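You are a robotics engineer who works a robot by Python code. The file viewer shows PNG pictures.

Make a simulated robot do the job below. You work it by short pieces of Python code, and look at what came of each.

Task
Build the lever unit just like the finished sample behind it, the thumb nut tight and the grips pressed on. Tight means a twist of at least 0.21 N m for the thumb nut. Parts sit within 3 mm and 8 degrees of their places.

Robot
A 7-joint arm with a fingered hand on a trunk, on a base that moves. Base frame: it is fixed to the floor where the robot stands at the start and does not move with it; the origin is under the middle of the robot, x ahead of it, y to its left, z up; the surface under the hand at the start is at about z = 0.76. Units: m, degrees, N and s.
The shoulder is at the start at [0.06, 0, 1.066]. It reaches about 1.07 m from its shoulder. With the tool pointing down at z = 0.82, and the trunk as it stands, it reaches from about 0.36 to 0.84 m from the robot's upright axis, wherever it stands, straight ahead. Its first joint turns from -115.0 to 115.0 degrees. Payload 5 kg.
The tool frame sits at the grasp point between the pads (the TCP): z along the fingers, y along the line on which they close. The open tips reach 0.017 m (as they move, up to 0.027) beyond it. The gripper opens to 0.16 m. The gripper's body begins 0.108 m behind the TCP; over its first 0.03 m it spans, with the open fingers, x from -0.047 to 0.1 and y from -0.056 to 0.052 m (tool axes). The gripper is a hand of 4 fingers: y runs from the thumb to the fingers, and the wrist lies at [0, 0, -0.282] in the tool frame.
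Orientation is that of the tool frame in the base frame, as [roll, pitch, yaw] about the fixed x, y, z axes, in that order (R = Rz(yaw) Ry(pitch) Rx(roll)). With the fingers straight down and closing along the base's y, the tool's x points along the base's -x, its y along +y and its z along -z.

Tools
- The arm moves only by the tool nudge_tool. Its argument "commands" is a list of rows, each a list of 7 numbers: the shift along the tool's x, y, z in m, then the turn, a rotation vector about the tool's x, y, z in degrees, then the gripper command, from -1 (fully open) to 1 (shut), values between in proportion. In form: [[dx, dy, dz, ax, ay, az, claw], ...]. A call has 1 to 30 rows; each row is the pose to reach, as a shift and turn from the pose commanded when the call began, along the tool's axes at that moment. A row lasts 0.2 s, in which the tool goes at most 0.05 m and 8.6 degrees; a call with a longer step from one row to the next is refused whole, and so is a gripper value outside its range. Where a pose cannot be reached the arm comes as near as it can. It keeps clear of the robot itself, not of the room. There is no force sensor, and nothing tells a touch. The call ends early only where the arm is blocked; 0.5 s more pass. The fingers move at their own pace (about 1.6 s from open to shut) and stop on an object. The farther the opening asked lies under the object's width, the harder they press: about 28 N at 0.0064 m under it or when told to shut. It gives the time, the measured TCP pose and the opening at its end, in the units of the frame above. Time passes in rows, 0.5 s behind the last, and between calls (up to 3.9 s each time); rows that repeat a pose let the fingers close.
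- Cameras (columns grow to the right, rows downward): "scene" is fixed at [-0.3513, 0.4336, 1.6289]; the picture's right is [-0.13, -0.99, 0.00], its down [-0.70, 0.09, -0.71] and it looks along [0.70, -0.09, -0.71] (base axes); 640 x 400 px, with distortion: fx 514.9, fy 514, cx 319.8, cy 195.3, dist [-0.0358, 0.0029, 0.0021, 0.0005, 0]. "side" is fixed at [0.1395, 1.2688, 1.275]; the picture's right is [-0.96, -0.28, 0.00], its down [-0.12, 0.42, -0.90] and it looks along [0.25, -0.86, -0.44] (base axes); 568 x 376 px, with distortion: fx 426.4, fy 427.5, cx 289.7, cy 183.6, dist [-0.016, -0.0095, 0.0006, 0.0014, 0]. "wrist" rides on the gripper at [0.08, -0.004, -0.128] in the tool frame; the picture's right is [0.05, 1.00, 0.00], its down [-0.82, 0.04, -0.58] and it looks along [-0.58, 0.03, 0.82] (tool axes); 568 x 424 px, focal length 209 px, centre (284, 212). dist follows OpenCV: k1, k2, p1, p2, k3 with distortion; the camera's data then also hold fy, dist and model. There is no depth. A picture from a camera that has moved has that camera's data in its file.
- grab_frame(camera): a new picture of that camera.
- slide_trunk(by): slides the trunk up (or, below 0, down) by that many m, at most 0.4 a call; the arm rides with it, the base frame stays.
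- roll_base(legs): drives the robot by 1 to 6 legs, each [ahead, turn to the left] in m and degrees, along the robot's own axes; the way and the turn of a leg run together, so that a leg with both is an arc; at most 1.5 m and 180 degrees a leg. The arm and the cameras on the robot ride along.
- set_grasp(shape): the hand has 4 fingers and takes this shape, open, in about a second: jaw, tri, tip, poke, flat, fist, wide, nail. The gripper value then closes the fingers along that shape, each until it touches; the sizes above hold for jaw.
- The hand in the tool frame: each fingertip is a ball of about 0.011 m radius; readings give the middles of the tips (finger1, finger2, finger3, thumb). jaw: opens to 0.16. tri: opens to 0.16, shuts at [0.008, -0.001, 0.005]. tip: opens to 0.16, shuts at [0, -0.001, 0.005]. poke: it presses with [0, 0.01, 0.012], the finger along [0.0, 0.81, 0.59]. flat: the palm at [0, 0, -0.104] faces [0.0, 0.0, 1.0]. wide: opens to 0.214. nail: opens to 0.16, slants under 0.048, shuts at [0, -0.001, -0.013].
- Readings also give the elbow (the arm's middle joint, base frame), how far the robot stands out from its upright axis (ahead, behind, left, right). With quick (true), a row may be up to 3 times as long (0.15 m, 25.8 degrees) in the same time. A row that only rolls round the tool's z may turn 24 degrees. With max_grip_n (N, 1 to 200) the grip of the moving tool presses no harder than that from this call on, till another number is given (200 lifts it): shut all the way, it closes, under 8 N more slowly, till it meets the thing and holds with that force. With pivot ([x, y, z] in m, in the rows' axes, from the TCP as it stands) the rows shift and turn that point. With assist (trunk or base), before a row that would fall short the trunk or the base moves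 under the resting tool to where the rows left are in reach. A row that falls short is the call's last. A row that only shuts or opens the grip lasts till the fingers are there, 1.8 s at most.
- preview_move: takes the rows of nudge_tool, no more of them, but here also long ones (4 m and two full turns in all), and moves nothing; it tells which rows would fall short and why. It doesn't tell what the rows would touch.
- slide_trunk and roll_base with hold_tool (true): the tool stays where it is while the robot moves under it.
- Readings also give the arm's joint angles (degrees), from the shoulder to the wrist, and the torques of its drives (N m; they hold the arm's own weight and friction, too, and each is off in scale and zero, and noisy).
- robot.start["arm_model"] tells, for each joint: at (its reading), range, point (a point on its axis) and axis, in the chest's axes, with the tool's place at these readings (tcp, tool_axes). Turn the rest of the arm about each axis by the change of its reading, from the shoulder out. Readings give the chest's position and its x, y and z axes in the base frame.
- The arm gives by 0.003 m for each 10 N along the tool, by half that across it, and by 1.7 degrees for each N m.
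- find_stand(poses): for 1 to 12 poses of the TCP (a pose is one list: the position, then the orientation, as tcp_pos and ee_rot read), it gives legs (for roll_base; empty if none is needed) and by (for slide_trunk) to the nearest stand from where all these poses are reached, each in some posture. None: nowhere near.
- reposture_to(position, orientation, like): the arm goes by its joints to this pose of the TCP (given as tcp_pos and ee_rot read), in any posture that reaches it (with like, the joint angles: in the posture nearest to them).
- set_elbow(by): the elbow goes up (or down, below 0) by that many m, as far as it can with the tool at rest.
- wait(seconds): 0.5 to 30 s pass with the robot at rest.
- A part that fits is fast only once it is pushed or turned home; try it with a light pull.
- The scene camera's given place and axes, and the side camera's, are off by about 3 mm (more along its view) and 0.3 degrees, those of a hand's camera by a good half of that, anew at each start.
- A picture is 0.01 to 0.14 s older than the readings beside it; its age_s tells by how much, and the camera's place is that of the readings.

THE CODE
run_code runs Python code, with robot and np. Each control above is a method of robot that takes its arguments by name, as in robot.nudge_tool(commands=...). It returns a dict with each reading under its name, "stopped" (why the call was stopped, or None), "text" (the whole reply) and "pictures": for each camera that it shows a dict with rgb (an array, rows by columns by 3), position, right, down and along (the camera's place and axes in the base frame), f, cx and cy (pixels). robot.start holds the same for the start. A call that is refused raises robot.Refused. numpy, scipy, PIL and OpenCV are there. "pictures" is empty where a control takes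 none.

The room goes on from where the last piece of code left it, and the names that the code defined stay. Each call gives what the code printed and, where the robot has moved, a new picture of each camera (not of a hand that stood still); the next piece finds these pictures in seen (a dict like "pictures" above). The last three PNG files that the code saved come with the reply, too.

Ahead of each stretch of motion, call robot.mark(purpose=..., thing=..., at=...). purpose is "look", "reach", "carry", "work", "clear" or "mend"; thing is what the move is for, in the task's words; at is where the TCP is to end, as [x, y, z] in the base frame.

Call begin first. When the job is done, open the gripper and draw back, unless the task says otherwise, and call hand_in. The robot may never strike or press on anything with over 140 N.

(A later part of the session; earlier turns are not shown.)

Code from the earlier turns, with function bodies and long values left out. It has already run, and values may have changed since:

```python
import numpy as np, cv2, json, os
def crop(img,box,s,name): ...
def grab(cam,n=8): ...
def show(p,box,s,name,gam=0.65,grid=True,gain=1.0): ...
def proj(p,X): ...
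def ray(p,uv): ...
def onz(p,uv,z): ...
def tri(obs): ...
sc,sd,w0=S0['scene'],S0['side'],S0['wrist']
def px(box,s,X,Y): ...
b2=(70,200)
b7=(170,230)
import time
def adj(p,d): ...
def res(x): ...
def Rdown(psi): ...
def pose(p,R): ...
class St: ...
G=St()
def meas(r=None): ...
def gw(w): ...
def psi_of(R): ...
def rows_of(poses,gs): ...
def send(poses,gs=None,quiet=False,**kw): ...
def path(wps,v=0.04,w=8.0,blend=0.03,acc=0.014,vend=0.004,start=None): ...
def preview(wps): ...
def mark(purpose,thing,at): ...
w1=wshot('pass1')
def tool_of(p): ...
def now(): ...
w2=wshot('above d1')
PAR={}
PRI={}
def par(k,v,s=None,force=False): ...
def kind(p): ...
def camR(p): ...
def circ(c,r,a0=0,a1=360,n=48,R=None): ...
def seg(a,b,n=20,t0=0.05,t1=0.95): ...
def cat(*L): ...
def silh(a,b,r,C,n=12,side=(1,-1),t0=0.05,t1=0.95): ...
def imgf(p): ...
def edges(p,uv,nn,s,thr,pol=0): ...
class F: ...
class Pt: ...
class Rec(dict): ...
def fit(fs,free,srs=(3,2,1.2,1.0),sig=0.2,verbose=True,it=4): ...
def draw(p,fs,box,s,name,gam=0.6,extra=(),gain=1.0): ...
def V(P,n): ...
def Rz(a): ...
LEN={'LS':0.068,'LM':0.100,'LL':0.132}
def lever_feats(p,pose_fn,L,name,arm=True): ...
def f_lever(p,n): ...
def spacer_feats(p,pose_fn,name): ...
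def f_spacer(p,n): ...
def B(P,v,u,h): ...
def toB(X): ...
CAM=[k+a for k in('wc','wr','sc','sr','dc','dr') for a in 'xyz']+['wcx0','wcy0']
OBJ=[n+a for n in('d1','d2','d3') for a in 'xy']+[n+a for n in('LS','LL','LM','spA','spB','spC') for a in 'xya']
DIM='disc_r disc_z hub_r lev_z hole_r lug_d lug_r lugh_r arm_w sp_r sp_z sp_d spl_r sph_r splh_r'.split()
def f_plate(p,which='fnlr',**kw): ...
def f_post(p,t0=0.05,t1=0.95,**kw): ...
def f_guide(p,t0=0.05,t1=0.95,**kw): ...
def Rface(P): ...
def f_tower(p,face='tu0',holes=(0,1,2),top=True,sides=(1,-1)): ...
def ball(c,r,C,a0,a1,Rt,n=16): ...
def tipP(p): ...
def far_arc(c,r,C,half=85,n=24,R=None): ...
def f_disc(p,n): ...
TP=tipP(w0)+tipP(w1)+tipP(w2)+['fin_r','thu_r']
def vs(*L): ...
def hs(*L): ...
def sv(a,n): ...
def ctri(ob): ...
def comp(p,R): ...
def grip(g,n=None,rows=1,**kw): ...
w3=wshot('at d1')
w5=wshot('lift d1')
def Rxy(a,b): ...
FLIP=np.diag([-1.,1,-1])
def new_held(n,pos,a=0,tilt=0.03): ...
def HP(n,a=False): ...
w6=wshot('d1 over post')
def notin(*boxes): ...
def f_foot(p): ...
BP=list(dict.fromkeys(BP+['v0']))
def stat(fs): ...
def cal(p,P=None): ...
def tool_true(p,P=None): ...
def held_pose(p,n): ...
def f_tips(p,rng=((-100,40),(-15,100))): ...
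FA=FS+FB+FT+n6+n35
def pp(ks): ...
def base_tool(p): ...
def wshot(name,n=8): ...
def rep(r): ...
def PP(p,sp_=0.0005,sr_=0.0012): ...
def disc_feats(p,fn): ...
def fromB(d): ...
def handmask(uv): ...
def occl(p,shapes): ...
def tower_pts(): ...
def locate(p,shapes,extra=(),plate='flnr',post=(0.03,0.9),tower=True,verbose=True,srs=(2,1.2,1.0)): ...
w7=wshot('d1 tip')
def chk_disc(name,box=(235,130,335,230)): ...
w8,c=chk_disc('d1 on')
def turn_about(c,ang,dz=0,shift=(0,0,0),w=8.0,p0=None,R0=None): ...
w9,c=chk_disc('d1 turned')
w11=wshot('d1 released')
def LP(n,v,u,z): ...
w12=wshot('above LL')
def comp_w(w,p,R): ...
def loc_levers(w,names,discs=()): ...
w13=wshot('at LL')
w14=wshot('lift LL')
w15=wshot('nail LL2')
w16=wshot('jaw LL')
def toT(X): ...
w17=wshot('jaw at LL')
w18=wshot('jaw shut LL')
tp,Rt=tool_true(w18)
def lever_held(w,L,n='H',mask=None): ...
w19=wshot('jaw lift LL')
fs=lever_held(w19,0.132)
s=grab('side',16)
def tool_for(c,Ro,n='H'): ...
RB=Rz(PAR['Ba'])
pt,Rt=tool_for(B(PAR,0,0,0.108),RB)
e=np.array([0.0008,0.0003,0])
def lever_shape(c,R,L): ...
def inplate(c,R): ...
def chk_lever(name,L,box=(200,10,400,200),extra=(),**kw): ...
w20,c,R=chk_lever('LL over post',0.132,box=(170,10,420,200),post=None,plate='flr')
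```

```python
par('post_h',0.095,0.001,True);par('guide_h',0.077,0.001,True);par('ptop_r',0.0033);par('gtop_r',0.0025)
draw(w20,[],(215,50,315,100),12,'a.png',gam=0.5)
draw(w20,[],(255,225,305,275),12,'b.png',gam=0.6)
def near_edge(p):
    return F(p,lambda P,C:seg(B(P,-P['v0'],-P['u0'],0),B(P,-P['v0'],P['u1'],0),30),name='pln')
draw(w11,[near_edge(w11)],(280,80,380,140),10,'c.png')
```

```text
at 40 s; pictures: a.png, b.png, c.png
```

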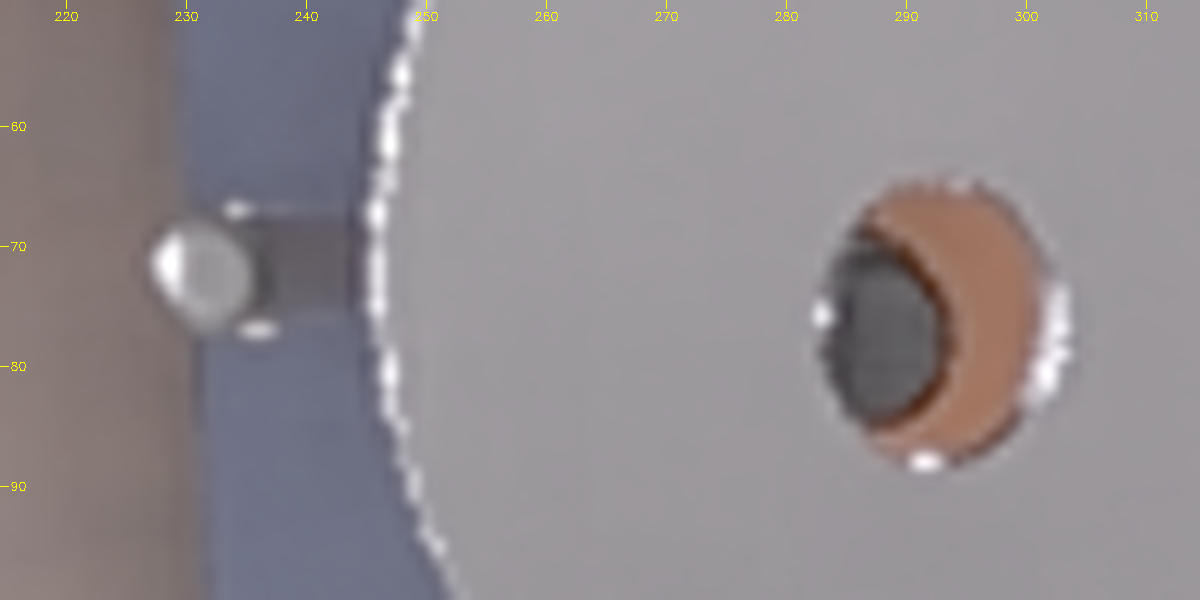

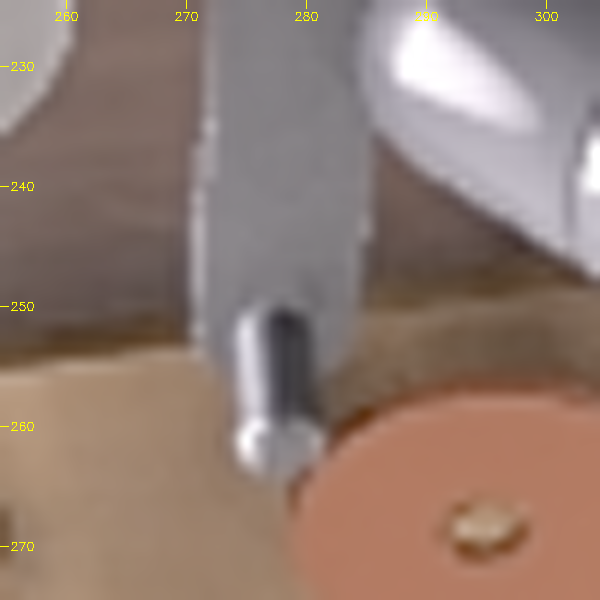

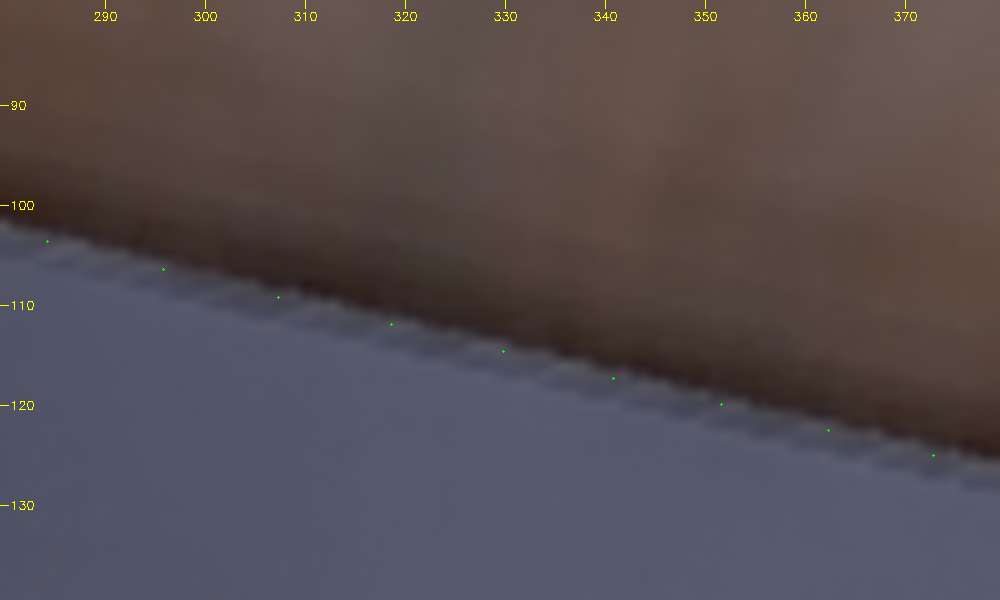

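```python
par('pl_t',0.010,0.001); PAR['v0']=0.057
def f_plate(p,which='fnlr',**kw):
    c=toB(cal(p)['position']); out=[]
    hh={'f':c[0]>PAR['v1'],'n':c[0]<-PAR['v0'],'l':c[1]>PAR['u1'],'r':c[1]<-PAR['u0']}
    for k in which:
        s=-1.0*hh[k]
        if k=='f': fn=lambda P,C,s=s:seg(B(P,P['v1'],-P['u0'],s*P['pl_t']),B(P,P['v1'],P['u1'],s*P['pl_t']),40)
        if k=='n': fn=lambda P,C,s=s:seg(B(P,-P['v0'],-P['u0'],s*P['pl_t']),B(P,-P['v0'],P['u1'],s*P['pl_t']),40)
        if k=='l': fn=lambda P,C,s=s:seg(B(P,-P['v0'],P['u1'],s*P['pl_t']),B(P,P['v1'],P['u1'],s*P['pl_t']),20)
        if k=='r': fn=lambda P,C,s=s:seg(B(P,-P['v0'],-P['u0'],s*P['pl_t']),B(P,P['v1'],-P['u0'],s*P['pl_t']),20)
        out.append(F(p,fn,name='pl'+k,**kw))
    return out
FA=[f for f in FA if f.name!='pln']
new=[]
for w in(w1,w6,w7,w8,w9,w11):
    c,R=held_pose(w,'H')(PAR); tp,Rt=tool_true(w)
    sh=[circ(tp+Rt@[0.002,-0.001,0.006],0.029)[0]] if w is not w1 else []
    m2=occl(w,sh+[tower_pts()]); m=occl(w,sh)
    g=f_plate(w,'n' if w in(w1,w6) else 'fnlr') if False else f_plate(w,'n' if (w is w1 or w is w6) else 'fnlr')
    for f in g: f.mask=m2; f.w=0.5
    if w is not w1 and w is not w6:
        g2=f_tower(w)
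        for f in g2: f.mask=m
        g+=g2
    new+=g
for w in(w7,w8): new+=f_spacer(w,'spB')+f_spacer(w,'spC')
PP(w11); new+=f_post(w11,0.35,0.95)
new+=[Pt(w8,lambda P:B(P,0,0,P['post_h']),(285.9,201.9),w=2),Pt(w9,lambda P:B(P,0,0,P['post_h']),(284.6,203.9),w=2),Pt(w11,lambda P:B(P,0,0,P['post_h']),(283.8,296.2),w=1),
      Pt(w8,lambda P:B(P,0.035,0,P['guide_h']),(296.8,223.3),w=2),Pt(w9,lambda P:B(P,0.035,0,P['guide_h']),(275.5,225.2),w=2),Pt(w20,lambda P:B(P,0.035,0,P['guide_h']),(231.7,72.3),w=2)]
for w in(w12,w13,w14,w15,w16,w17):
    g=f_lever(w,'LS')+f_lever(w,'LM')+f_spacer(w,'spA')+(f_disc(w,'d2')+f_disc(w,'d3') if w is not w16 and w is not w17 else []); m=occl(w,[])
    for f in g: f.mask=m
    new+=g
c,R=held_pose(w20,'H')(PAR); m=occl(w20,[np.array(s) for s in lever_shape(c,R,0.132)])
g=f_plate(w20,'fn')
for f in g: f.mask=m; f.w=0.5
PAR['LL over post_dy']=-0.0024;PAR['LL over post_dx']=0.0006
g.append(F(w20,lambda P,C:circ(B(P,0,0,0.077),P['post_r'],90,270,14),name='sh',mask=lambda uv:uv[:,0]>287))
new+=g
WP=[w0,w1,w2,w3,w5,w6,w7,w8,w9,w11,w12,w13,w14,w15,w16,w17,w20]
PPs=[p['name']+'_'+k+a for p in WP for k in 'dr' for a in 'xyz']
# the long lever has moved since the first pictures: freeze those pictures to its first place
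par('L0x',0.27487);par('L0y',0.65381);par('L0a',0.3669);LEN['L0']=0.132
FA=[f for f in FA if not f.name.startswith('LL')]
for w in(w2,w3,w5,w12,w13):
    g=f_lever(w,'L0'); m=occl(w,[])
    for f in g: f.mask=m
    new+=g
OBJ=[k.replace('LL','L0') for k in OBJ]
for f in new: f.assoc(2)
FA+=new; BP+=['post_h','guide_h','pl_t']
t0=time.time(); fit(FA,CAM+OBJ+DIM+BP+TP+PPs,srs=(0,1.2),verbose=0); print(time.time()-t0)
pp(CAM+BP+DIM+OBJ)
for p in WP:
    tp,Rt=tool_true(p); print(p['name'],'off',((tp-p['_tool'][0])*1e3).round(2),np.degrees([PAR[p['name']+'_r'+a] for a in 'xyz']).round(2),'true-cmd',((tp-p['cp'])*1e3).round(2),'read-true',((p['tcp']-tp)*1e3).round(2))
stat([f for f in new if f.name[:2] in('pl','sh','po','') and len(f.res(PAR))>1])
```

```text
6.279061794281006
wcx=-0.34  wcy=-1.11  wcz=-0.31  wrx=1.82  wry=2.49  wrz=-0.28  scx=7.56  scy=1.84  scz=-4.22  srx=-2.63  sry=4.06  srz=3.05  dcx=-1.76  dcy=0.92  dcz=2.95  drx=6.12  dry=2.45  drz=0.07  wcx0=-514.39  wcy0=-1008.25  Bx=369.69  By=331.90  Bz=770.27  Ba=148.30  v1=47.84  u0=84.44  u1=159.76  post_r=4.59  guide_r=2.43  tv=-35.91  tw=12.89  tu0=-58.11  tu1=-71.96  th=74.07  h1=14.39  hp=22.98  th_r=4.27  v0=57.49  post_h=95.02  guide_h=76.29  pl_t=10.27  disc_r=26.78  disc_z=781.21  hub_r=24.97  lev_z=782.38  hole_r=5.36  lug_d=36.08  lug_r=8.96  lugh_r=3.38  arm_w=6.02  sp_r=25.04  sp_z=774.40  sp_d=35.09  spl_r=8.00  sph_r=5.23  splh_r=3.55  d1x=361.05  d1y=614.86  d2x=289.63  d2y=587.76  d3x=218.43  d3y=560.76  LSx=347.25  LSy=681.71  LSa=364.22  L0x=275.10  L0y=654.26  L0a=364.68  LMx=203.03  LMy=626.84  LMa=363.46  spAx=438.40  spAy=800.51  spAa=-2605.65  spBx=582.81  spBy=259.08  spBa=2450.54  spCx=691.71  spCy=204.78  spCa=1814.15
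start off [-0.25 -0.48 -0.28] [ 0.08 -0.03 -0.06] true-cmd [-0.42 -0.13  0.05] read-true [0.42 0.63 0.35]
pass1 off [ 0.75 -0.36  0.09] [-0.03  0.03 -0.07] true-cmd [-2.14 -0.29 -0.07] read-true [-0.96  0.09 -0.43]
above d1 off [ 0.08 -0.1  -0.01] [ 0.02  0.   -0.05] true-cmd [-2.74 -0.75 -0.57] read-true [-0.56  0.05 -0.33]
at d1 off [ 0.2   0.31 -0.02] [-0.07 -0.08  0.04] true-cmd [-1.66 -0.12  1.1 ] read-true [-0.4  -0.18 -0.34]
lift d1 off [0.57 0.02 0.32] [-0.01 -0.08 -0.07] true-cmd [-0.56 -0.28 -0.55] read-true [-0.5  -0.01 -0.3 ]
d1 over post off [-0.23  0.22  0.06] [-0.03 -0.07  0.01] true-cmd [ 1.35  0.86 -0.41] read-true [ 0.13 -1.07 -0.36]
d1 tip off [-0.55  1.16  0.05] [0.03 0.01 0.09] true-cmd [1.04 2.01 0.43] read-true [ 0.61 -1.27 -0.6 ]
d1 on off [ 0.15  0.46 -0.09] [0.02 0.03 0.08] true-cmd [0.49 0.57 0.28] read-true [-0.05 -0.59 -0.65]
d1 turned off [-0.64 -0.61  0.17] [-0.   -0.07  0.11] true-cmd [0.66 0.54 0.12] read-true [ 0.64  0.41 -0.49]
d1 released off [-0.01  0.11 -0.53] [-0.    0.03 -0.02] true-cmd [-1.5  -0.24  0.03] read-true [ 0.53 -0.52  0.1 ]
above LL off [ 0.69  0.08 -0.18] [-0.02 -0.05 -0.01] true-cmd [ 0.65 -1.34  0.73] read-true [-0.54 -0.1   0.07]
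at LL off [-0.4  -0.63 -0.43] [-0.04 -0.05 -0.07] true-cmd [ 1.32 -0.21  2.93] read-true [0.24 0.34 0.31]
lift LL off [-0.65  0.05  0.1 ] [ 0.02 -0.03 -0.01] true-cmd [1.42 0.53 0.93] read-true [ 0.58 -0.26 -0.38]
nail LL2 off [-0.78  0.3   0.8 ] [-0.06 -0.11  0.06] true-cmd [0.28 0.   0.94] read-true [ 0.67 -1.2  -1.31]
jaw LL off [-0.24  0.73 -0.04] [-0.07  0.01  0.01] true-cmd [ 0.42 -0.19  1.31] read-true [ 0.05 -1.39  0.32]
jaw at LL off [0.59 0.06 0.13] [ 0.01 -0.09  0.02] true-cmd [0.35 0.32 3.52] read-true [-0.9  -0.25 -0.37]
LL over post off [ 0.55 -1.39 -0.11] [-0.03  0.12  0.03] true-cmd [0.22 0.49 0.4 ] read-true [-1.02  0.51 -0.02]
pass1/pln n24 0.17(-0.03); d1 over post/pln n40 0.45(0.18); d1 tip/plf n17 0.10(0.06); d1 tip/pln n40 0.39(0.02); d1 tip/pll n19 0.21(0.01); d1 tip/plr n3 0.37(0.37); d1 on/plf n12 0.08(-0.04); d1 on/pln n38 0.15(0.07); d1 on/pll n17 0.11(-0.01); d1 turned/pln n39 0.37(0.11); d1 turned/plr n8 0.22(-0.22); d1 released/pln n33 0.12(-0.08); d1 released/plr n2 0.34(0.10); d1 released/post n27 0.16(0.03); d1 on/ n2 0.06(0.05); d1 turned/ n2 0.05(-0.05); d1 released/ n2 0.16(-0.01); d1 on/ n2 0.14(-0.14); d1 turned/ n2 0.11(0.11); LL over post/ n2 0.87(0.87); LL over post/plf n27 0.33(0.06); LL over post/pln n17 0.59(-0.57); LL over post/sh n12 0.34(-0.34)
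at 40 s; pictures: none, as the robot has not moved
```

```python
par('peg_h',0.011);par('peg_r',0.003);par('LLl',0.132);par('LMl',0.100);par('LSl',0.068)
def pegpt(w,uv,L,n='H'):
    fn=held_pose(w,n)
    return Pt(w,lambda P:fn(P)[0]+fn(P)[1]@[0,P[L],P['peg_h']],uv,w=2)
# peg on the resting lever: height and distance
X,f=ctri([(w12,(279.0,263.6)),(w13,(280.2,285.5)),(sc,px(b2,6,178,642)),(sd,px(b7,5,766,460))]); print((X-[PAR['L0x'],PAR['L0y'],PAR['lev_z']])@Rz(PAR['L0a'])*1e3,f)
show(w13,(260,260,300,300),10,'b.png'); show(w18,(255,235,305,275),10,'c.png')
PP(w20,0.0015,0.0012)
loc=[f for f in FA if f.p is w20]
PAR['LL over post_dy']=-0.002
fit(loc,[k for k in PPs if k.startswith('LL over post')],srs=(0,0,1.2),verbose=2)
fs=lever_held(w20,0.132)
fit(fs,HP('H',1),srs=(1.5,1),verbose=1)
c,R=held_pose(w20,'H')(PAR); print('lever',inplate(c,R),(tool_true(w20)[0]-w20['cp'])*1e3)
draw(w20,fs+loc,(215,50,315,100),12,'a.png',gam=0.5)
```

```text
[  0.1168 131.0913  10.9001] [-0.1  0.4 -0.4 -0.3  0.1  0.9  0.2 -0.5]
LL over post_dx=0.54±0.10  LL over post_dy=-1.40±0.07  LL over post_dz=0.06±0.36  LL over post_rx=-0.28±1.18  LL over post_ry=2.27±0.89  LL over post_rz=0.41±0.94
LL over post/ n2 0.87(0.87); LL over post/plf n27 0.32(0.07); LL over post/pln n17 0.51(-0.48); LL over post/sh n12 0.37(-0.37)
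Hx=74.43±0.04  Hy=0.23±0.03  Hz=5.10±0.11  Hp=-77.79±4.05  Hq=9.18±8.85  Ha=-1595.73±1.07
lever v,u,h [ -0.96  -0.98 108.28] tilt [-1.11  1.61] yaw 0.06 [0.2104 0.4744 0.5759]
at 40 s; pictures: b.png, c.png, a.png
```

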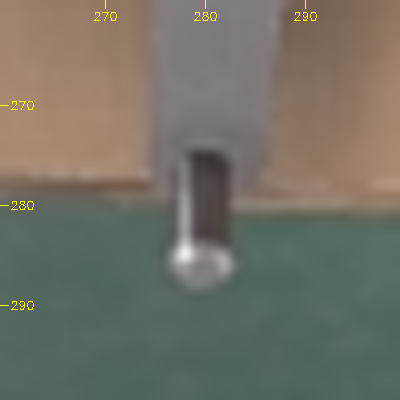

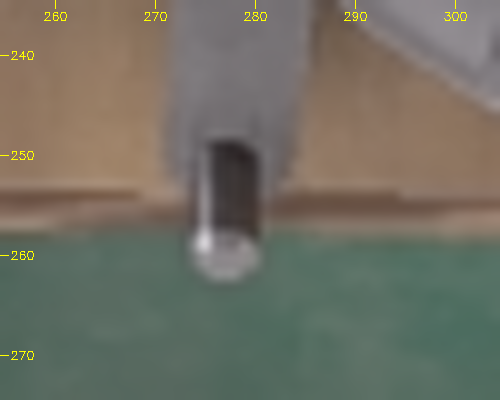

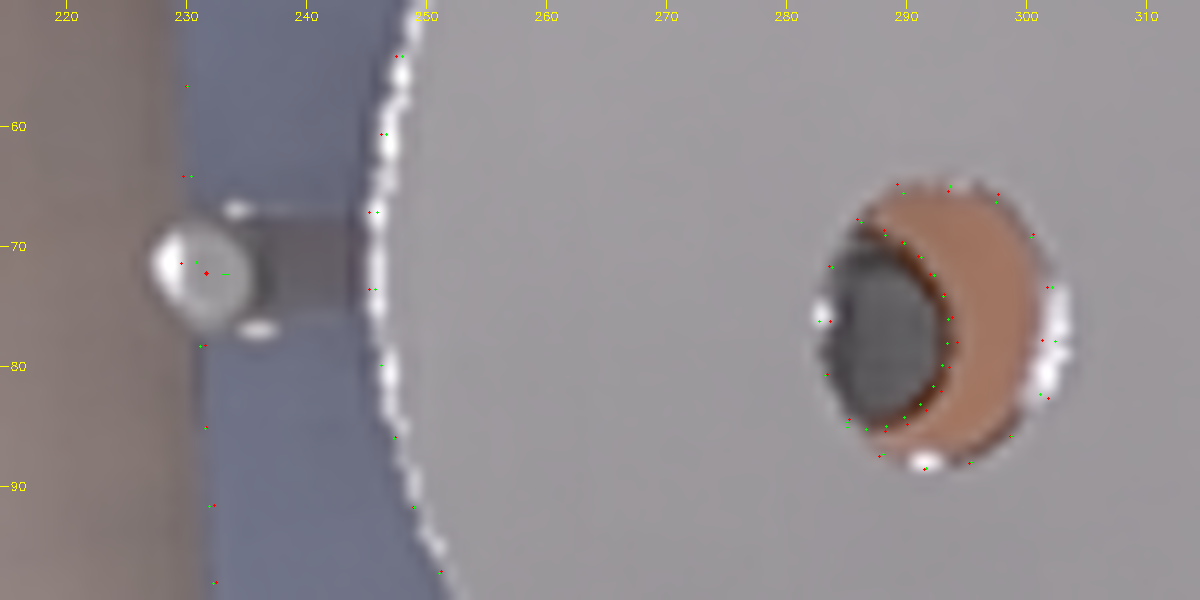

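```python
PAR['LLl']=0.1315; par('guide_v',0.035,0.0003)
def peg_feat(w,L,n='H'):
    fn=held_pose(w,n)
    def f(P,C):
        c,R=fn(P); return far_arc(c+R@[0,P[L],P['peg_h']-0.0003],P['peg_r'],C,100,12,R)
    return F(w,f,name='peg',w=0.7)
def move_held(w,c,Ro,n='H'):
    """command that brings the held part from its measured pose in picture w to (c,Ro)"""
    pt,Rt=tool_for(c,Ro,n); return comp_w(w,pt,Rt)
def loc_top(w,shapes,guide=True,sh=True,plate='fn',sp_=0.0012):
    ks=PP(w,sp_,0.001); m=occl(w,shapes); fs=f_plate(w,plate)
    for f in fs: f.mask=m; f.w=0.25
    if guide: fs+=[F(w,lambda P,C:silh(B(P,P['guide_v'],0,0.03),B(P,P['guide_v'],0,P['guide_h']-0.002),P['guide_r'],C,14),name='guide',mask=m)]
    if sh: fs+=[F(w,lambda P,C:circ(B(P,0,0,0.077),P['post_r'],n=24),name='sh',pol=1,thr=8,mask=sh if callable(sh) else None)]
    fit(fs,ks,srs=(3,2,1.2),verbose=0); stat(fs); return fs
def inhole(w,r=0.0046):
    c,R=held_pose(w,'H')(PAR); h=cv2.convexHull(proj(cal(w),circ(c-R[:,2]*0.002,r,R=R)[0]).astype(np.float32))
    return lambda uv:np.array([cv2.pointPolygonTest(h,(float(a),float(b)),False)>0 for a,b in uv])
def chk_lever(name,L,box=(215,40,325,110),s=11,sh=True):
    w=wshot(name); fs=lever_held(w,PAR[L])+[peg_feat(w,L)]; fit(fs,HP('H',1),srs=(2.5,1.5,1),verbose=1)
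    c,R=held_pose(w,'H')(PAR); fl=loc_top(w,[np.array(s_) for s_ in lever_shape(c,R,PAR[L])],sh=inhole(w) if sh else False)
    c,R=held_pose(w,'H')(PAR); print('lever',inplate(c,R),'true-cmd',(tool_true(w)[0]-w['cp'])*1e3)
    draw(w,fs+fl,box,s,'a.png',extra=[circ(B(PAR,0,0,0.095),0.0033)[0],circ(B(PAR,0.035,0,0.077),0.0025)[0]]); w['fs']=fs+fl; return w
fs=lever_held(w20,0.132)+[peg_feat(w20,'LLl')]; fit(fs,HP('H',1),srs=(2.5,1.5,1),verbose=2)
c,R=held_pose(w20,'H')(PAR); print('lever',inplate(c,R))
RB=Rz(PAR['Ba'])
pc,Rc=move_held(w20,B(PAR,0.0002,0,0.1025),RB)
send(path([(pc+[0,0,0.003],Rc),(pc,Rc)],v=0.004,blend=0.001))
w21=chk_lever('LL tip','LLl')
```

```text
Hx=74.41±0.02  Hy=0.20±0.03  Hz=5.18±0.10  Hp=-73.89±3.85  Hq=15.83±1.54  Ha=-1596.44±0.77
LL over post/hhub n44 0.16(-0.01); LL over post/hhole n16 0.35(-0.07); LL over post/hlugh n12 0.14(-0.07); LL over post/hlug n12 0.13(-0.04); LL over post/harm_ n0 0.00(0.00); LL over post/peg n12 0.17(-0.00)
lever v,u,h [ -0.93  -0.96 108.2 ] tilt [-0.9   1.99] yaw 0.02
t 41.2 stopped None tcp [0.3569 0.4046 0.8792] err mm [-0.54 -0.21  0.68] rot err [-0.18 -0.29 -0.07] psi 99.99 w 0.0085
  tips [[0.0305, 0.0126, 0.0062], [0.0002, 0.0118, 0.0057], [-0.0302, 0.0128, 0.0057], [0.0001, -0.0168, 0.003]]
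  q [-15.7, 32.8, 45.8, 108.1, -41.7, 61.7, -133.5] tau [0.42, -19.98, 5.99, -5.58, 0.23, 0.13, -0.15] chest z 1.0662
Hx=74.41±0.02  Hy=0.25±0.03  Hz=5.09±0.10  Hp=-77.98±3.89  Hq=16.14±1.69  Ha=-1594.31±0.97
LL tip/plf n26 0.46(0.32); LL tip/pln n8 1.05(0.67); LL tip/guide n27 0.28(-0.23); LL tip/sh n12 0.37(-0.01)
lever v,u,h [-0.36 -0.38 99.12] tilt [-0.78  0.24] yaw 0.21 true-cmd [-0.43    0.0167 -3.2021]
at 41 s; pictures: scene, wrist, side, a.png
```

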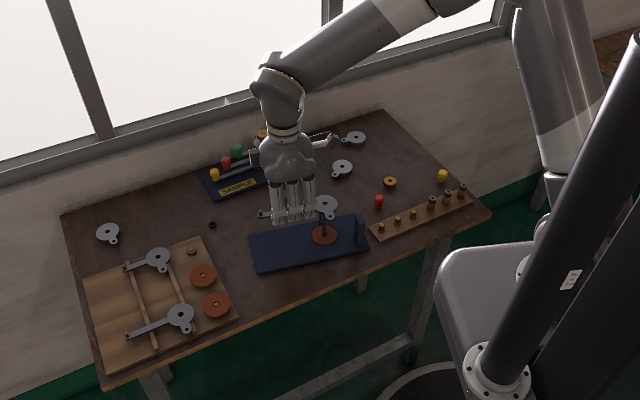

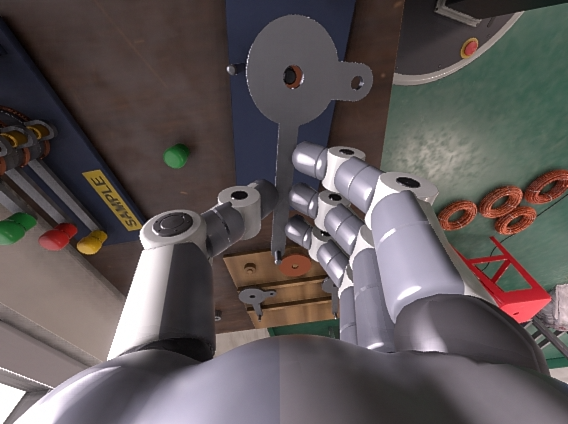

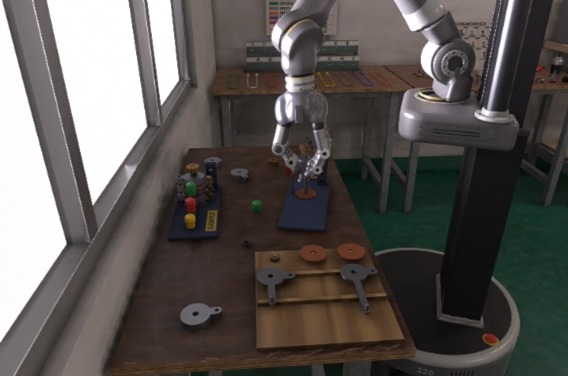

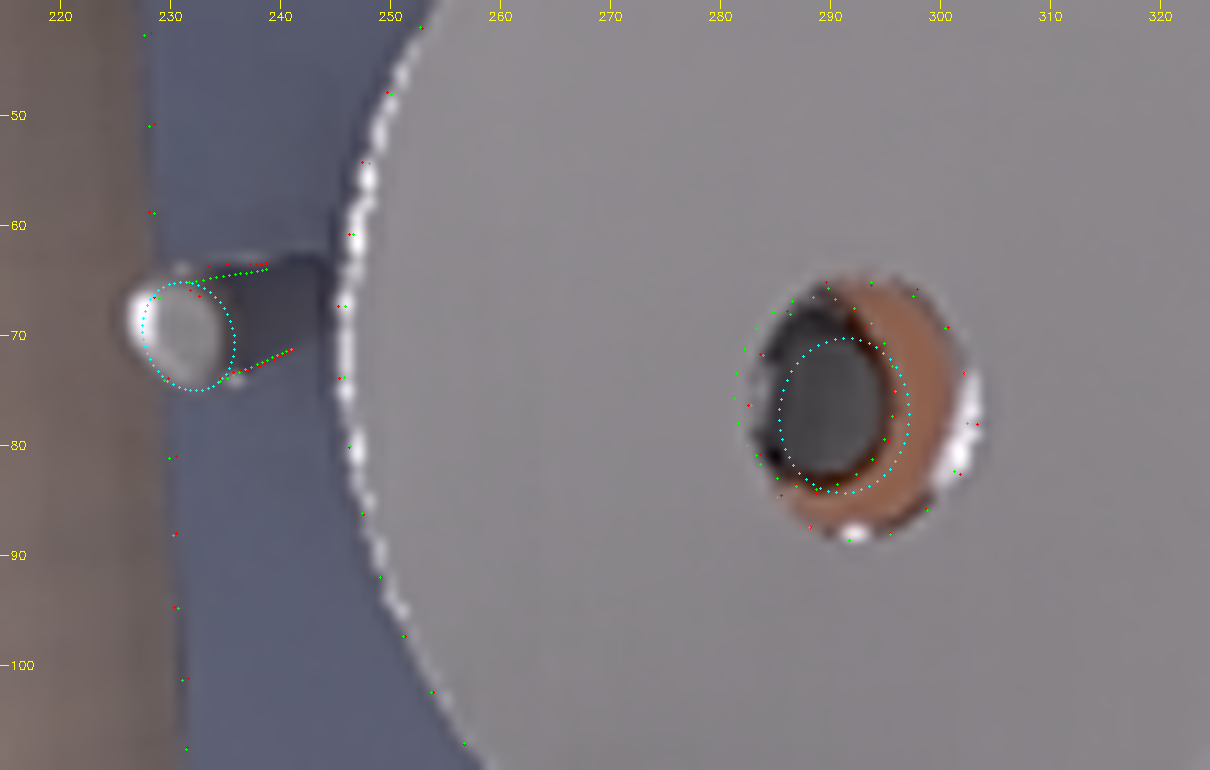

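```python
a=show(w21,(275,58,311,94),16,None,gam=0.8,gain=2.0); b=show(w20,(275,58,311,94),16,None,gam=0.8,gain=2.0)
sv(hs(a,b),'a.png')
a=show(w11,(262,250,302,310),14,None,gam=0.8,gain=1.6); b=show(w9,(266,180,306,235),14,None,gam=0.8,gain=1.5)
sv(hs(a,b),'b.png')
```

```text
at 41 s; pictures: a.png, b.png
```

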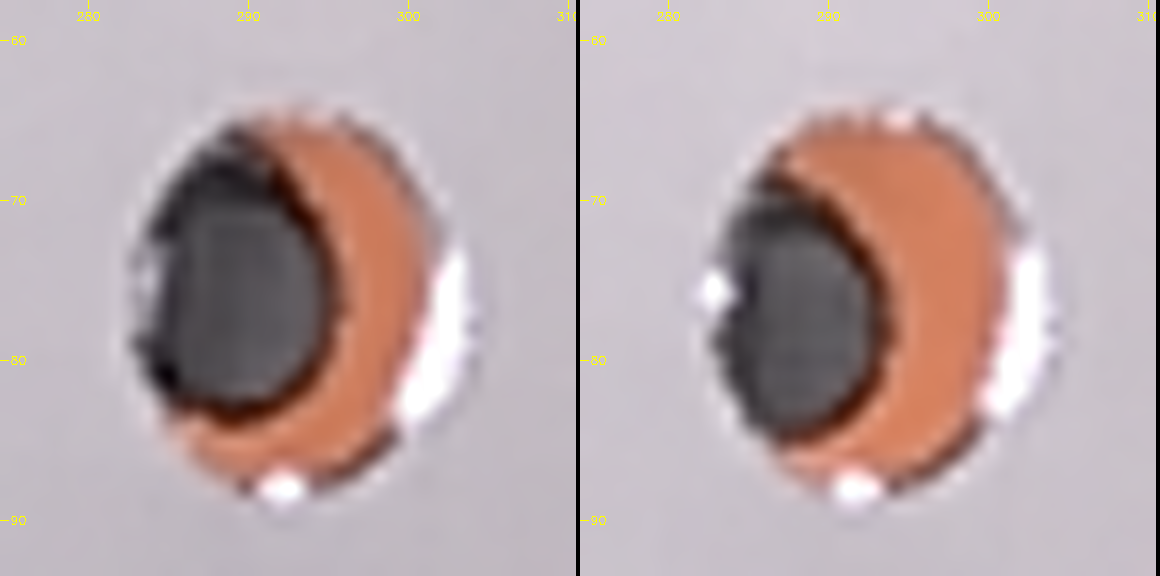

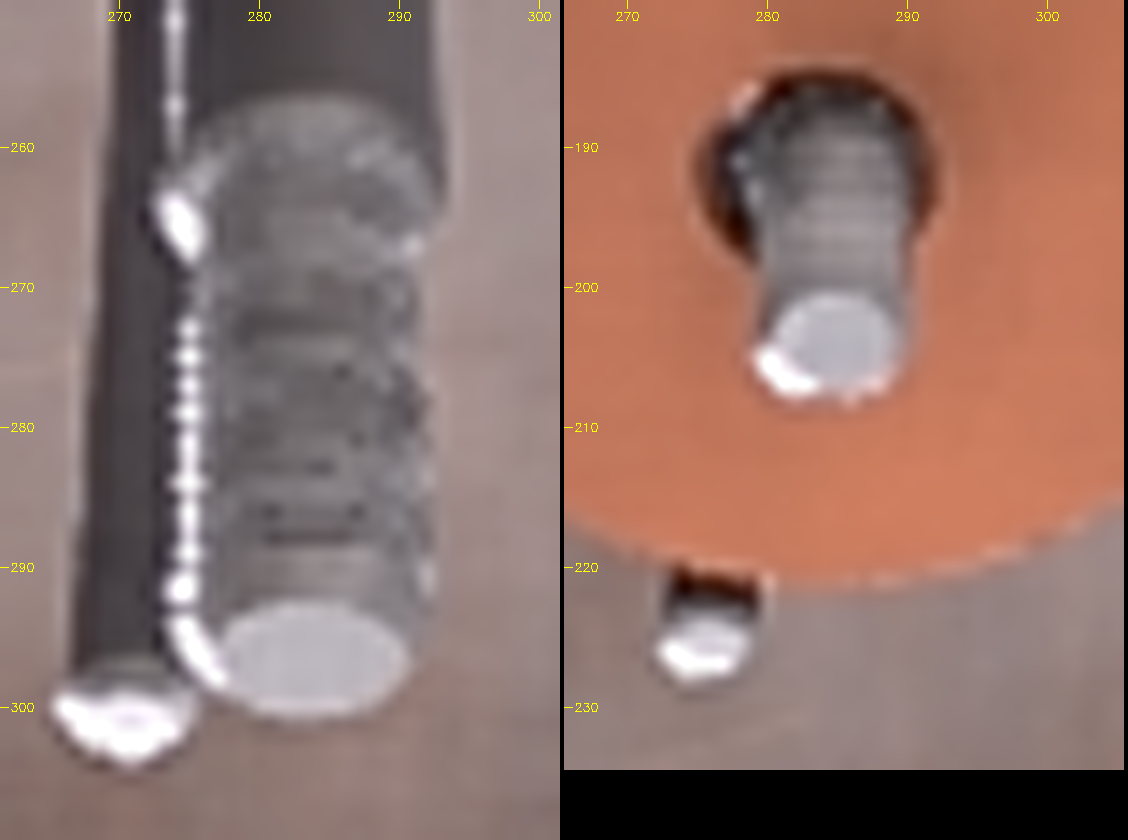

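```python
def post_outline(P,C,hmin=0.003,n=28):
    X=[];Tn=[];c0=B(P,0,0,0)
    for a in np.arange(n)*2*np.pi/n:
        e=np.array([np.cos(a),np.sin(a),0]); cand=[(0.0038,0.094),(0.0045,0.076),(0.0045,hmin)]
        s=[((c0-C)@e+r)/(C[2]-c0[2]-h) for r,h in cand]; r,h=cand[int(np.argmax(s))]
        X.append(c0+r*e+[0,0,h]); Tn.append([-e[1],e[0],0])
    return np.array(X),np.array(Tn)
def loc_top(w,shapes,guide=True,sh=True,plate='fn',sp_=0.0012,hmin=0.003):
    ks=PP(w,sp_,0.001); PRI[w['name']+'_dz']=(0,0.0002); m=occl(w,shapes); fs=f_plate(w,plate)
    for f in fs: f.mask=m; f.w=0.12
    if guide: fs+=[F(w,lambda P,C:silh(B(P,P['guide_v'],0,0.03),B(P,P['guide_v'],0,P['guide_h']-0.002),P['guide_r'],C,14),name='guide',mask=m,w=0.3)]
    if sh:
        C0=cal(w)['position']; X0,T0=post_outline(PAR,C0,hmin)
        fs+=[F(w,lambda P,C:(X0,T0),name='sh',pol=1,thr=8,mask=sh if callable(sh) else None)]
    fit(fs,ks,srs=(3,2,1.2),verbose=0); stat(fs); return fs
c,R=held_pose(w21,'H')(PAR); fl=loc_top(w21,[np.array(s_) for s_ in lever_shape(c,R,0.132)],sh=inhole(w21))
c,R=held_pose(w21,'H')(PAR); print('lever',inplate(c,R),'true-cmd',(tool_true(w21)[0]-w21['cp'])*1e3)
draw(w21,fl,(215,40,325,110),11,'b.png',extra=[circ(B(PAR,0,0,0.095),0.0028)[0]])
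b=toB(c); d=fromB([-b[0],-b[1],0])
send(path([(G.p+d+[0,0,-0.001],G.R),(G.p+d+[0,0,-0.016],G.R)],v=0.005,blend=0.0005))
w22=chk_lever('LL on','LLl')
```

```text
LL tip/plf n26 0.44(0.22); LL tip/pln n20 0.17(-0.15); LL tip/guide n25 0.58(0.29); LL tip/sh n14 0.04(0.02)
lever v,u,h [ -1.01  -0.23 103.12] tilt [-0.77  0.32] yaw 0.12 true-cmd [-0.9737  0.0907  0.6955]
t 42.5 stopped None tcp [0.3579 0.4041 0.8632] err mm [-0.5  -1.    0.68] rot err [-0.18 -0.17  0.02] psi 100.08 w 0.0085
  tips [[0.0305, 0.0126, 0.0062], [0.0002, 0.0118, 0.0057], [-0.0302, 0.0128, 0.0057], [0.0001, -0.0168, 0.003]]
  q [-16.3, 34.2, 44.9, 108.6, -42.4, 59.8, -132.2] tau [0.62, -21.19, 6.28, -5.78, 0.29, 0.16, -0.07] chest z 1.0662
Hx=74.47±0.02  Hy=0.22±0.03  Hz=5.32±0.10  Hp=-72.09±3.80  Hq=14.46±1.54  Ha=-1596.91±0.74
LL on/plf n22 0.36(0.15); LL on/pln n18 0.63(-0.59); LL on/guide n28 0.44(0.06); LL on/sh n2 0.54(0.34)
lever v,u,h [ 0.51 -1.15 86.87] tilt [-0.31  0.21] yaw 0.07 true-cmd [-0.4276 -0.9393  0.7074]
at 42 s; pictures: scene, wrist, side, b.png, a.png
```

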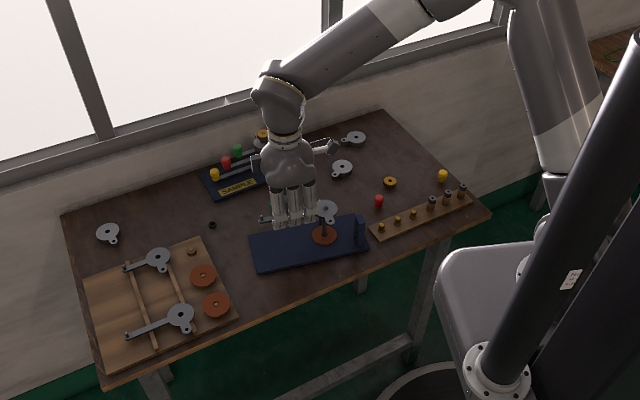

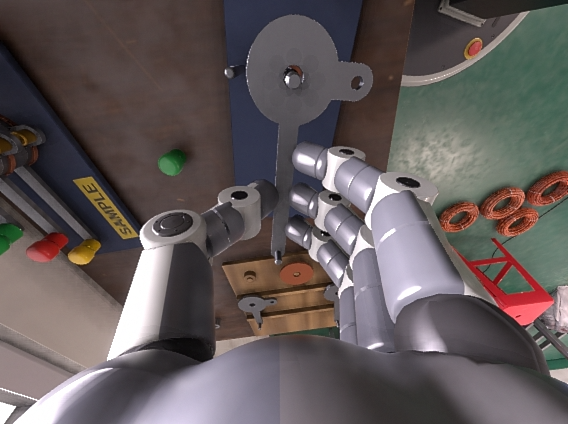

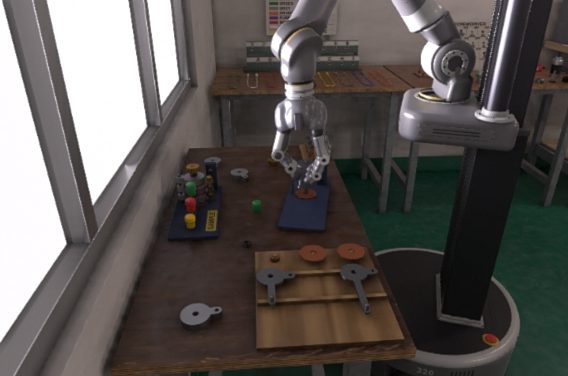

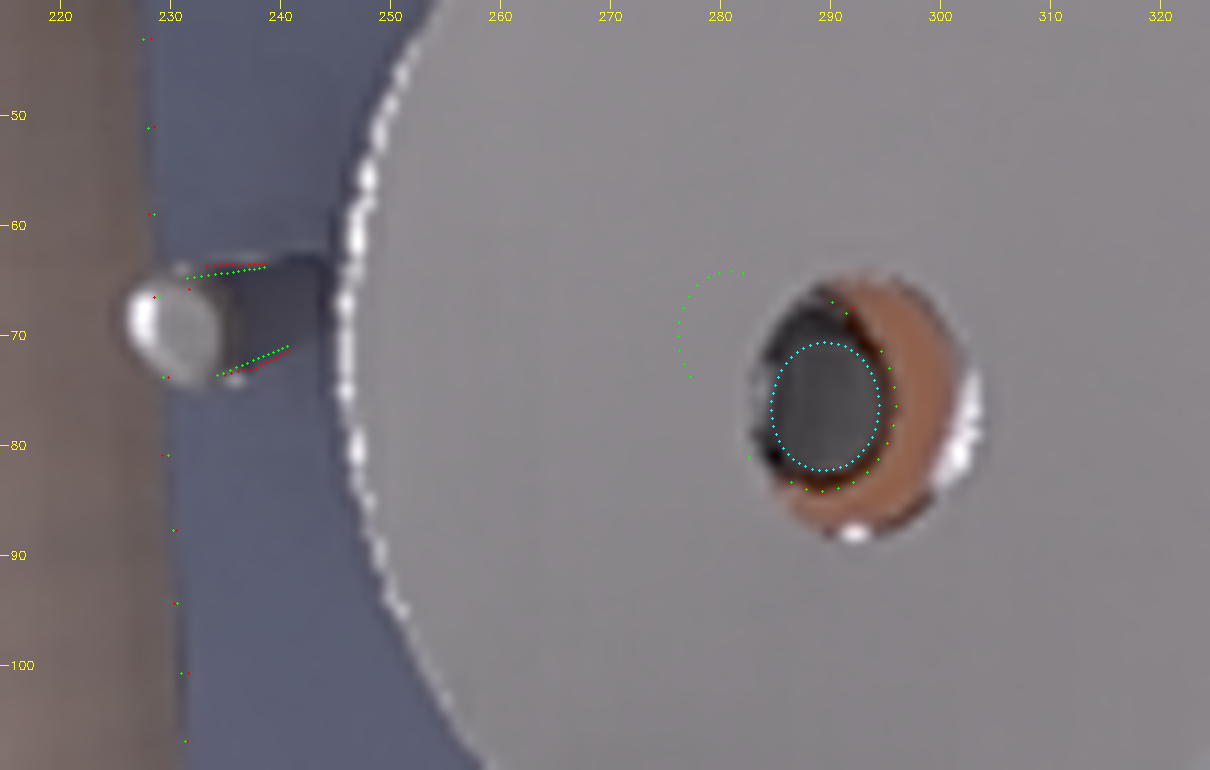

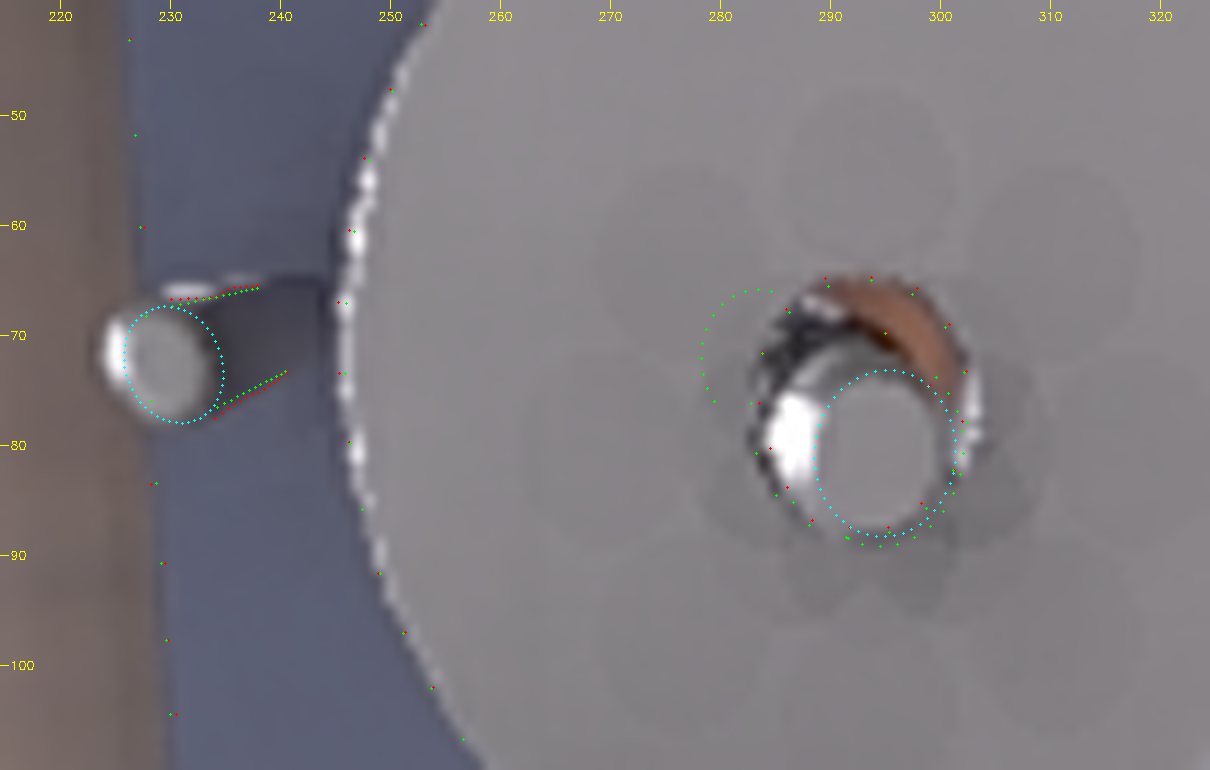

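```python
d=fromB([0.0,0.0012,0]); p1=G.p+d; p2=p1.copy(); p2[2]=0.7908
send(path([(p1+[0,0,-0.002],G.R,0.004),(p1+[0,0,-0.018],G.R,0.005),(p2,G.R,0.014)],v=0.014,blend=0.001))
w23=chk_lever('LL low','LLl',box=(170,10,420,200),s=5,sh=False)
```

```text
t 44.6 stopped None tcp [0.3573 0.4064 0.7903] err mm [-0.9   0.05 -0.52] rot err [-0.26 -0.12 -0.09] psi 99.96 w 0.0081
  tips [[0.0305, 0.0126, 0.0062], [0.0002, 0.0118, 0.0057], [-0.0302, 0.0128, 0.0057], [0.0001, -0.0168, 0.003]]
  q [-20.3, 41.5, 39.9, 109.5, -46.4, 51.3, -125.1] tau [0.29, -22.59, 6.68, -4.4, 0.2, 0.14, -0.09] chest z 1.0662
Hx=74.49±0.02  Hy=-0.10±0.03  Hz=5.24±0.11  Hp=-72.59±4.19  Hq=11.98±1.69  Ha=-1592.95±0.84
LL low/plf n14 0.91(-0.91); LL low/pln n16 0.61(-0.61); LL low/guide n26 0.45(0.18)
lever v,u,h [ 0.64  0.87 14.12] tilt [-0.26  0.16] yaw 0.18 true-cmd [-0.5942 -0.1079 -0.499 ]
at 45 s; pictures: scene, wrist, side, a.png
```

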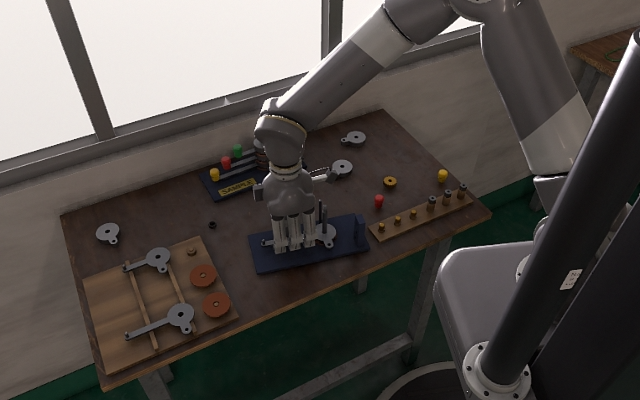

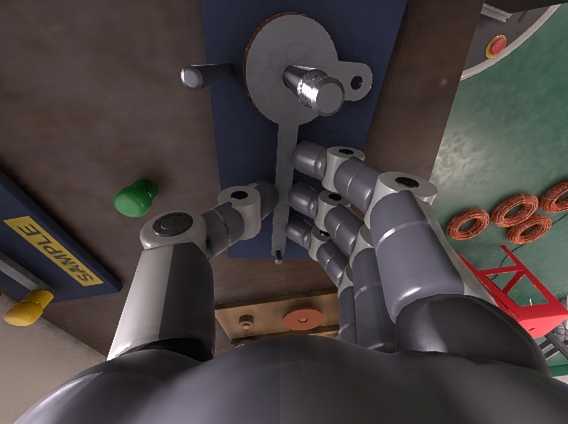

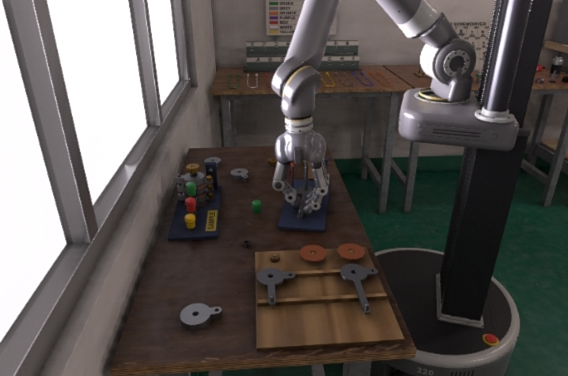

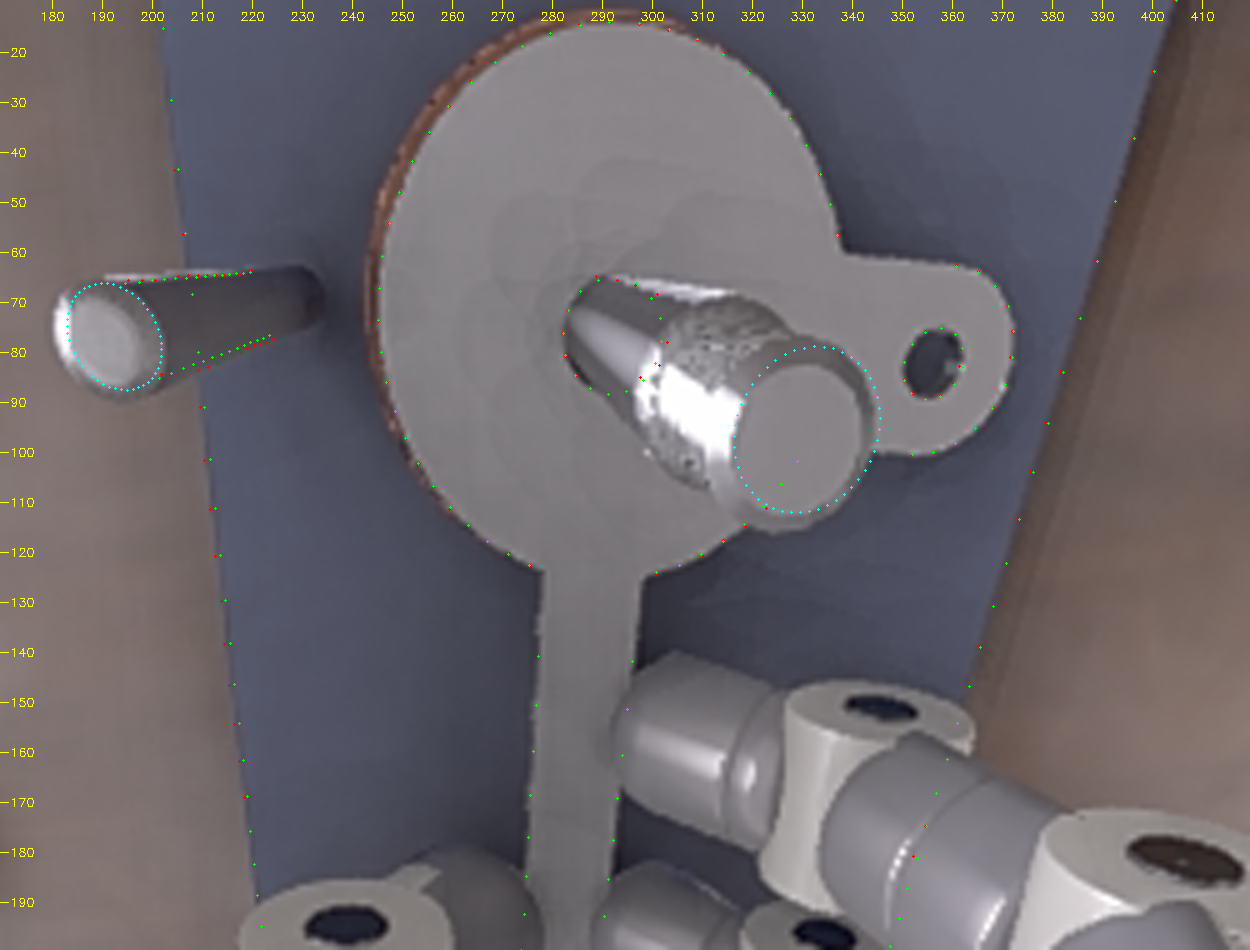

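```python
mark('clear','long lever',G.p+[0,0,0.11])
send([(G.p,G.R)]*4,[gw(0.010),gw(0.013),gw(0.018),gw(0.026)])
w24=wshot('LL released')
for a,v in zip('xyz',B(PAR,0,0,0.008)): par('M1'+a,v,0.001,True)
par('M1p',0,0.03,True);par('M1q',0,0.03,True);par('M1a',PAR['Ba'],None,True)
def world_pose(n): return lambda P:(V(P,n),Rxy(P[n+'p'],P[n+'q'])@Rz(P[n+'a']))
loc=[Pt(w24,lambda P:B(P,0,0,P['post_h']),(329.5,97),w=1),Pt(w24,lambda P:B(P,0.035,0,P['guide_h']),(190.5,77.5),w=1)]
fs=lever_feats(w24,world_pose('M1'),0.132,'m'); fs=[fs[0]]+fs[2:]
fs[0].mask=lambda uv:~((uv[:,0]>310)&(uv[:,1]>95))
fit(fs+loc,HP('M1',1)+PP(w24),srs=(4,2,1),verbose=2)
print(inplate(*world_pose('M1')(PAR)))
draw(w24,fs+loc,(170,10,420,280),4,'a.png')
```

```text
t 46.3 stopped None tcp [0.3573 0.406  0.7906] err mm [-0.96 -0.37 -0.2 ] rot err [-0.01 -0.02 -0.14] psi 99.93 w 0.026
  tips [[0.0303, 0.0229, 0.0071], [-0.0002, 0.0234, 0.0061], [-0.0303, 0.0225, 0.0063], [-0.0004, -0.0248, 0.0045]]
  q [-19.8, 41.4, 40.2, 109.7, -46.1, 51.0, -125.3] tau [-0.07, -22.07, 6.28, -3.97, 0.15, 0.11, -0.13] chest z 1.0662
M1x=369.79±0.09  M1y=332.94±0.10  M1z=779.53±0.18  M1p=-25.33±7.61  M1q=-2.50±4.94  M1a=146.09±1.38  LL released_dx=-0.14±0.10  LL released_dy=0.40±0.09  LL released_dz=-0.67±0.16  LL released_rx=-0.27±1.12  LL released_ry=0.15±1.17  LL released_rz=-0.52±1.01
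LL released/mhub n39 0.10(-0.04); LL released/mlugh n12 0.05(0.02); LL released/mlug n12 0.17(-0.03); LL released/marm_ n28 0.12(-0.04); LL released/ n2 0.07(0.03); LL released/ n2 0.08(-0.03)
v,u,h [0.26 1.   9.26] tilt [0.07 1.46] yaw -0.13
at 46 s; pictures: scene, wrist, side, a.png
```

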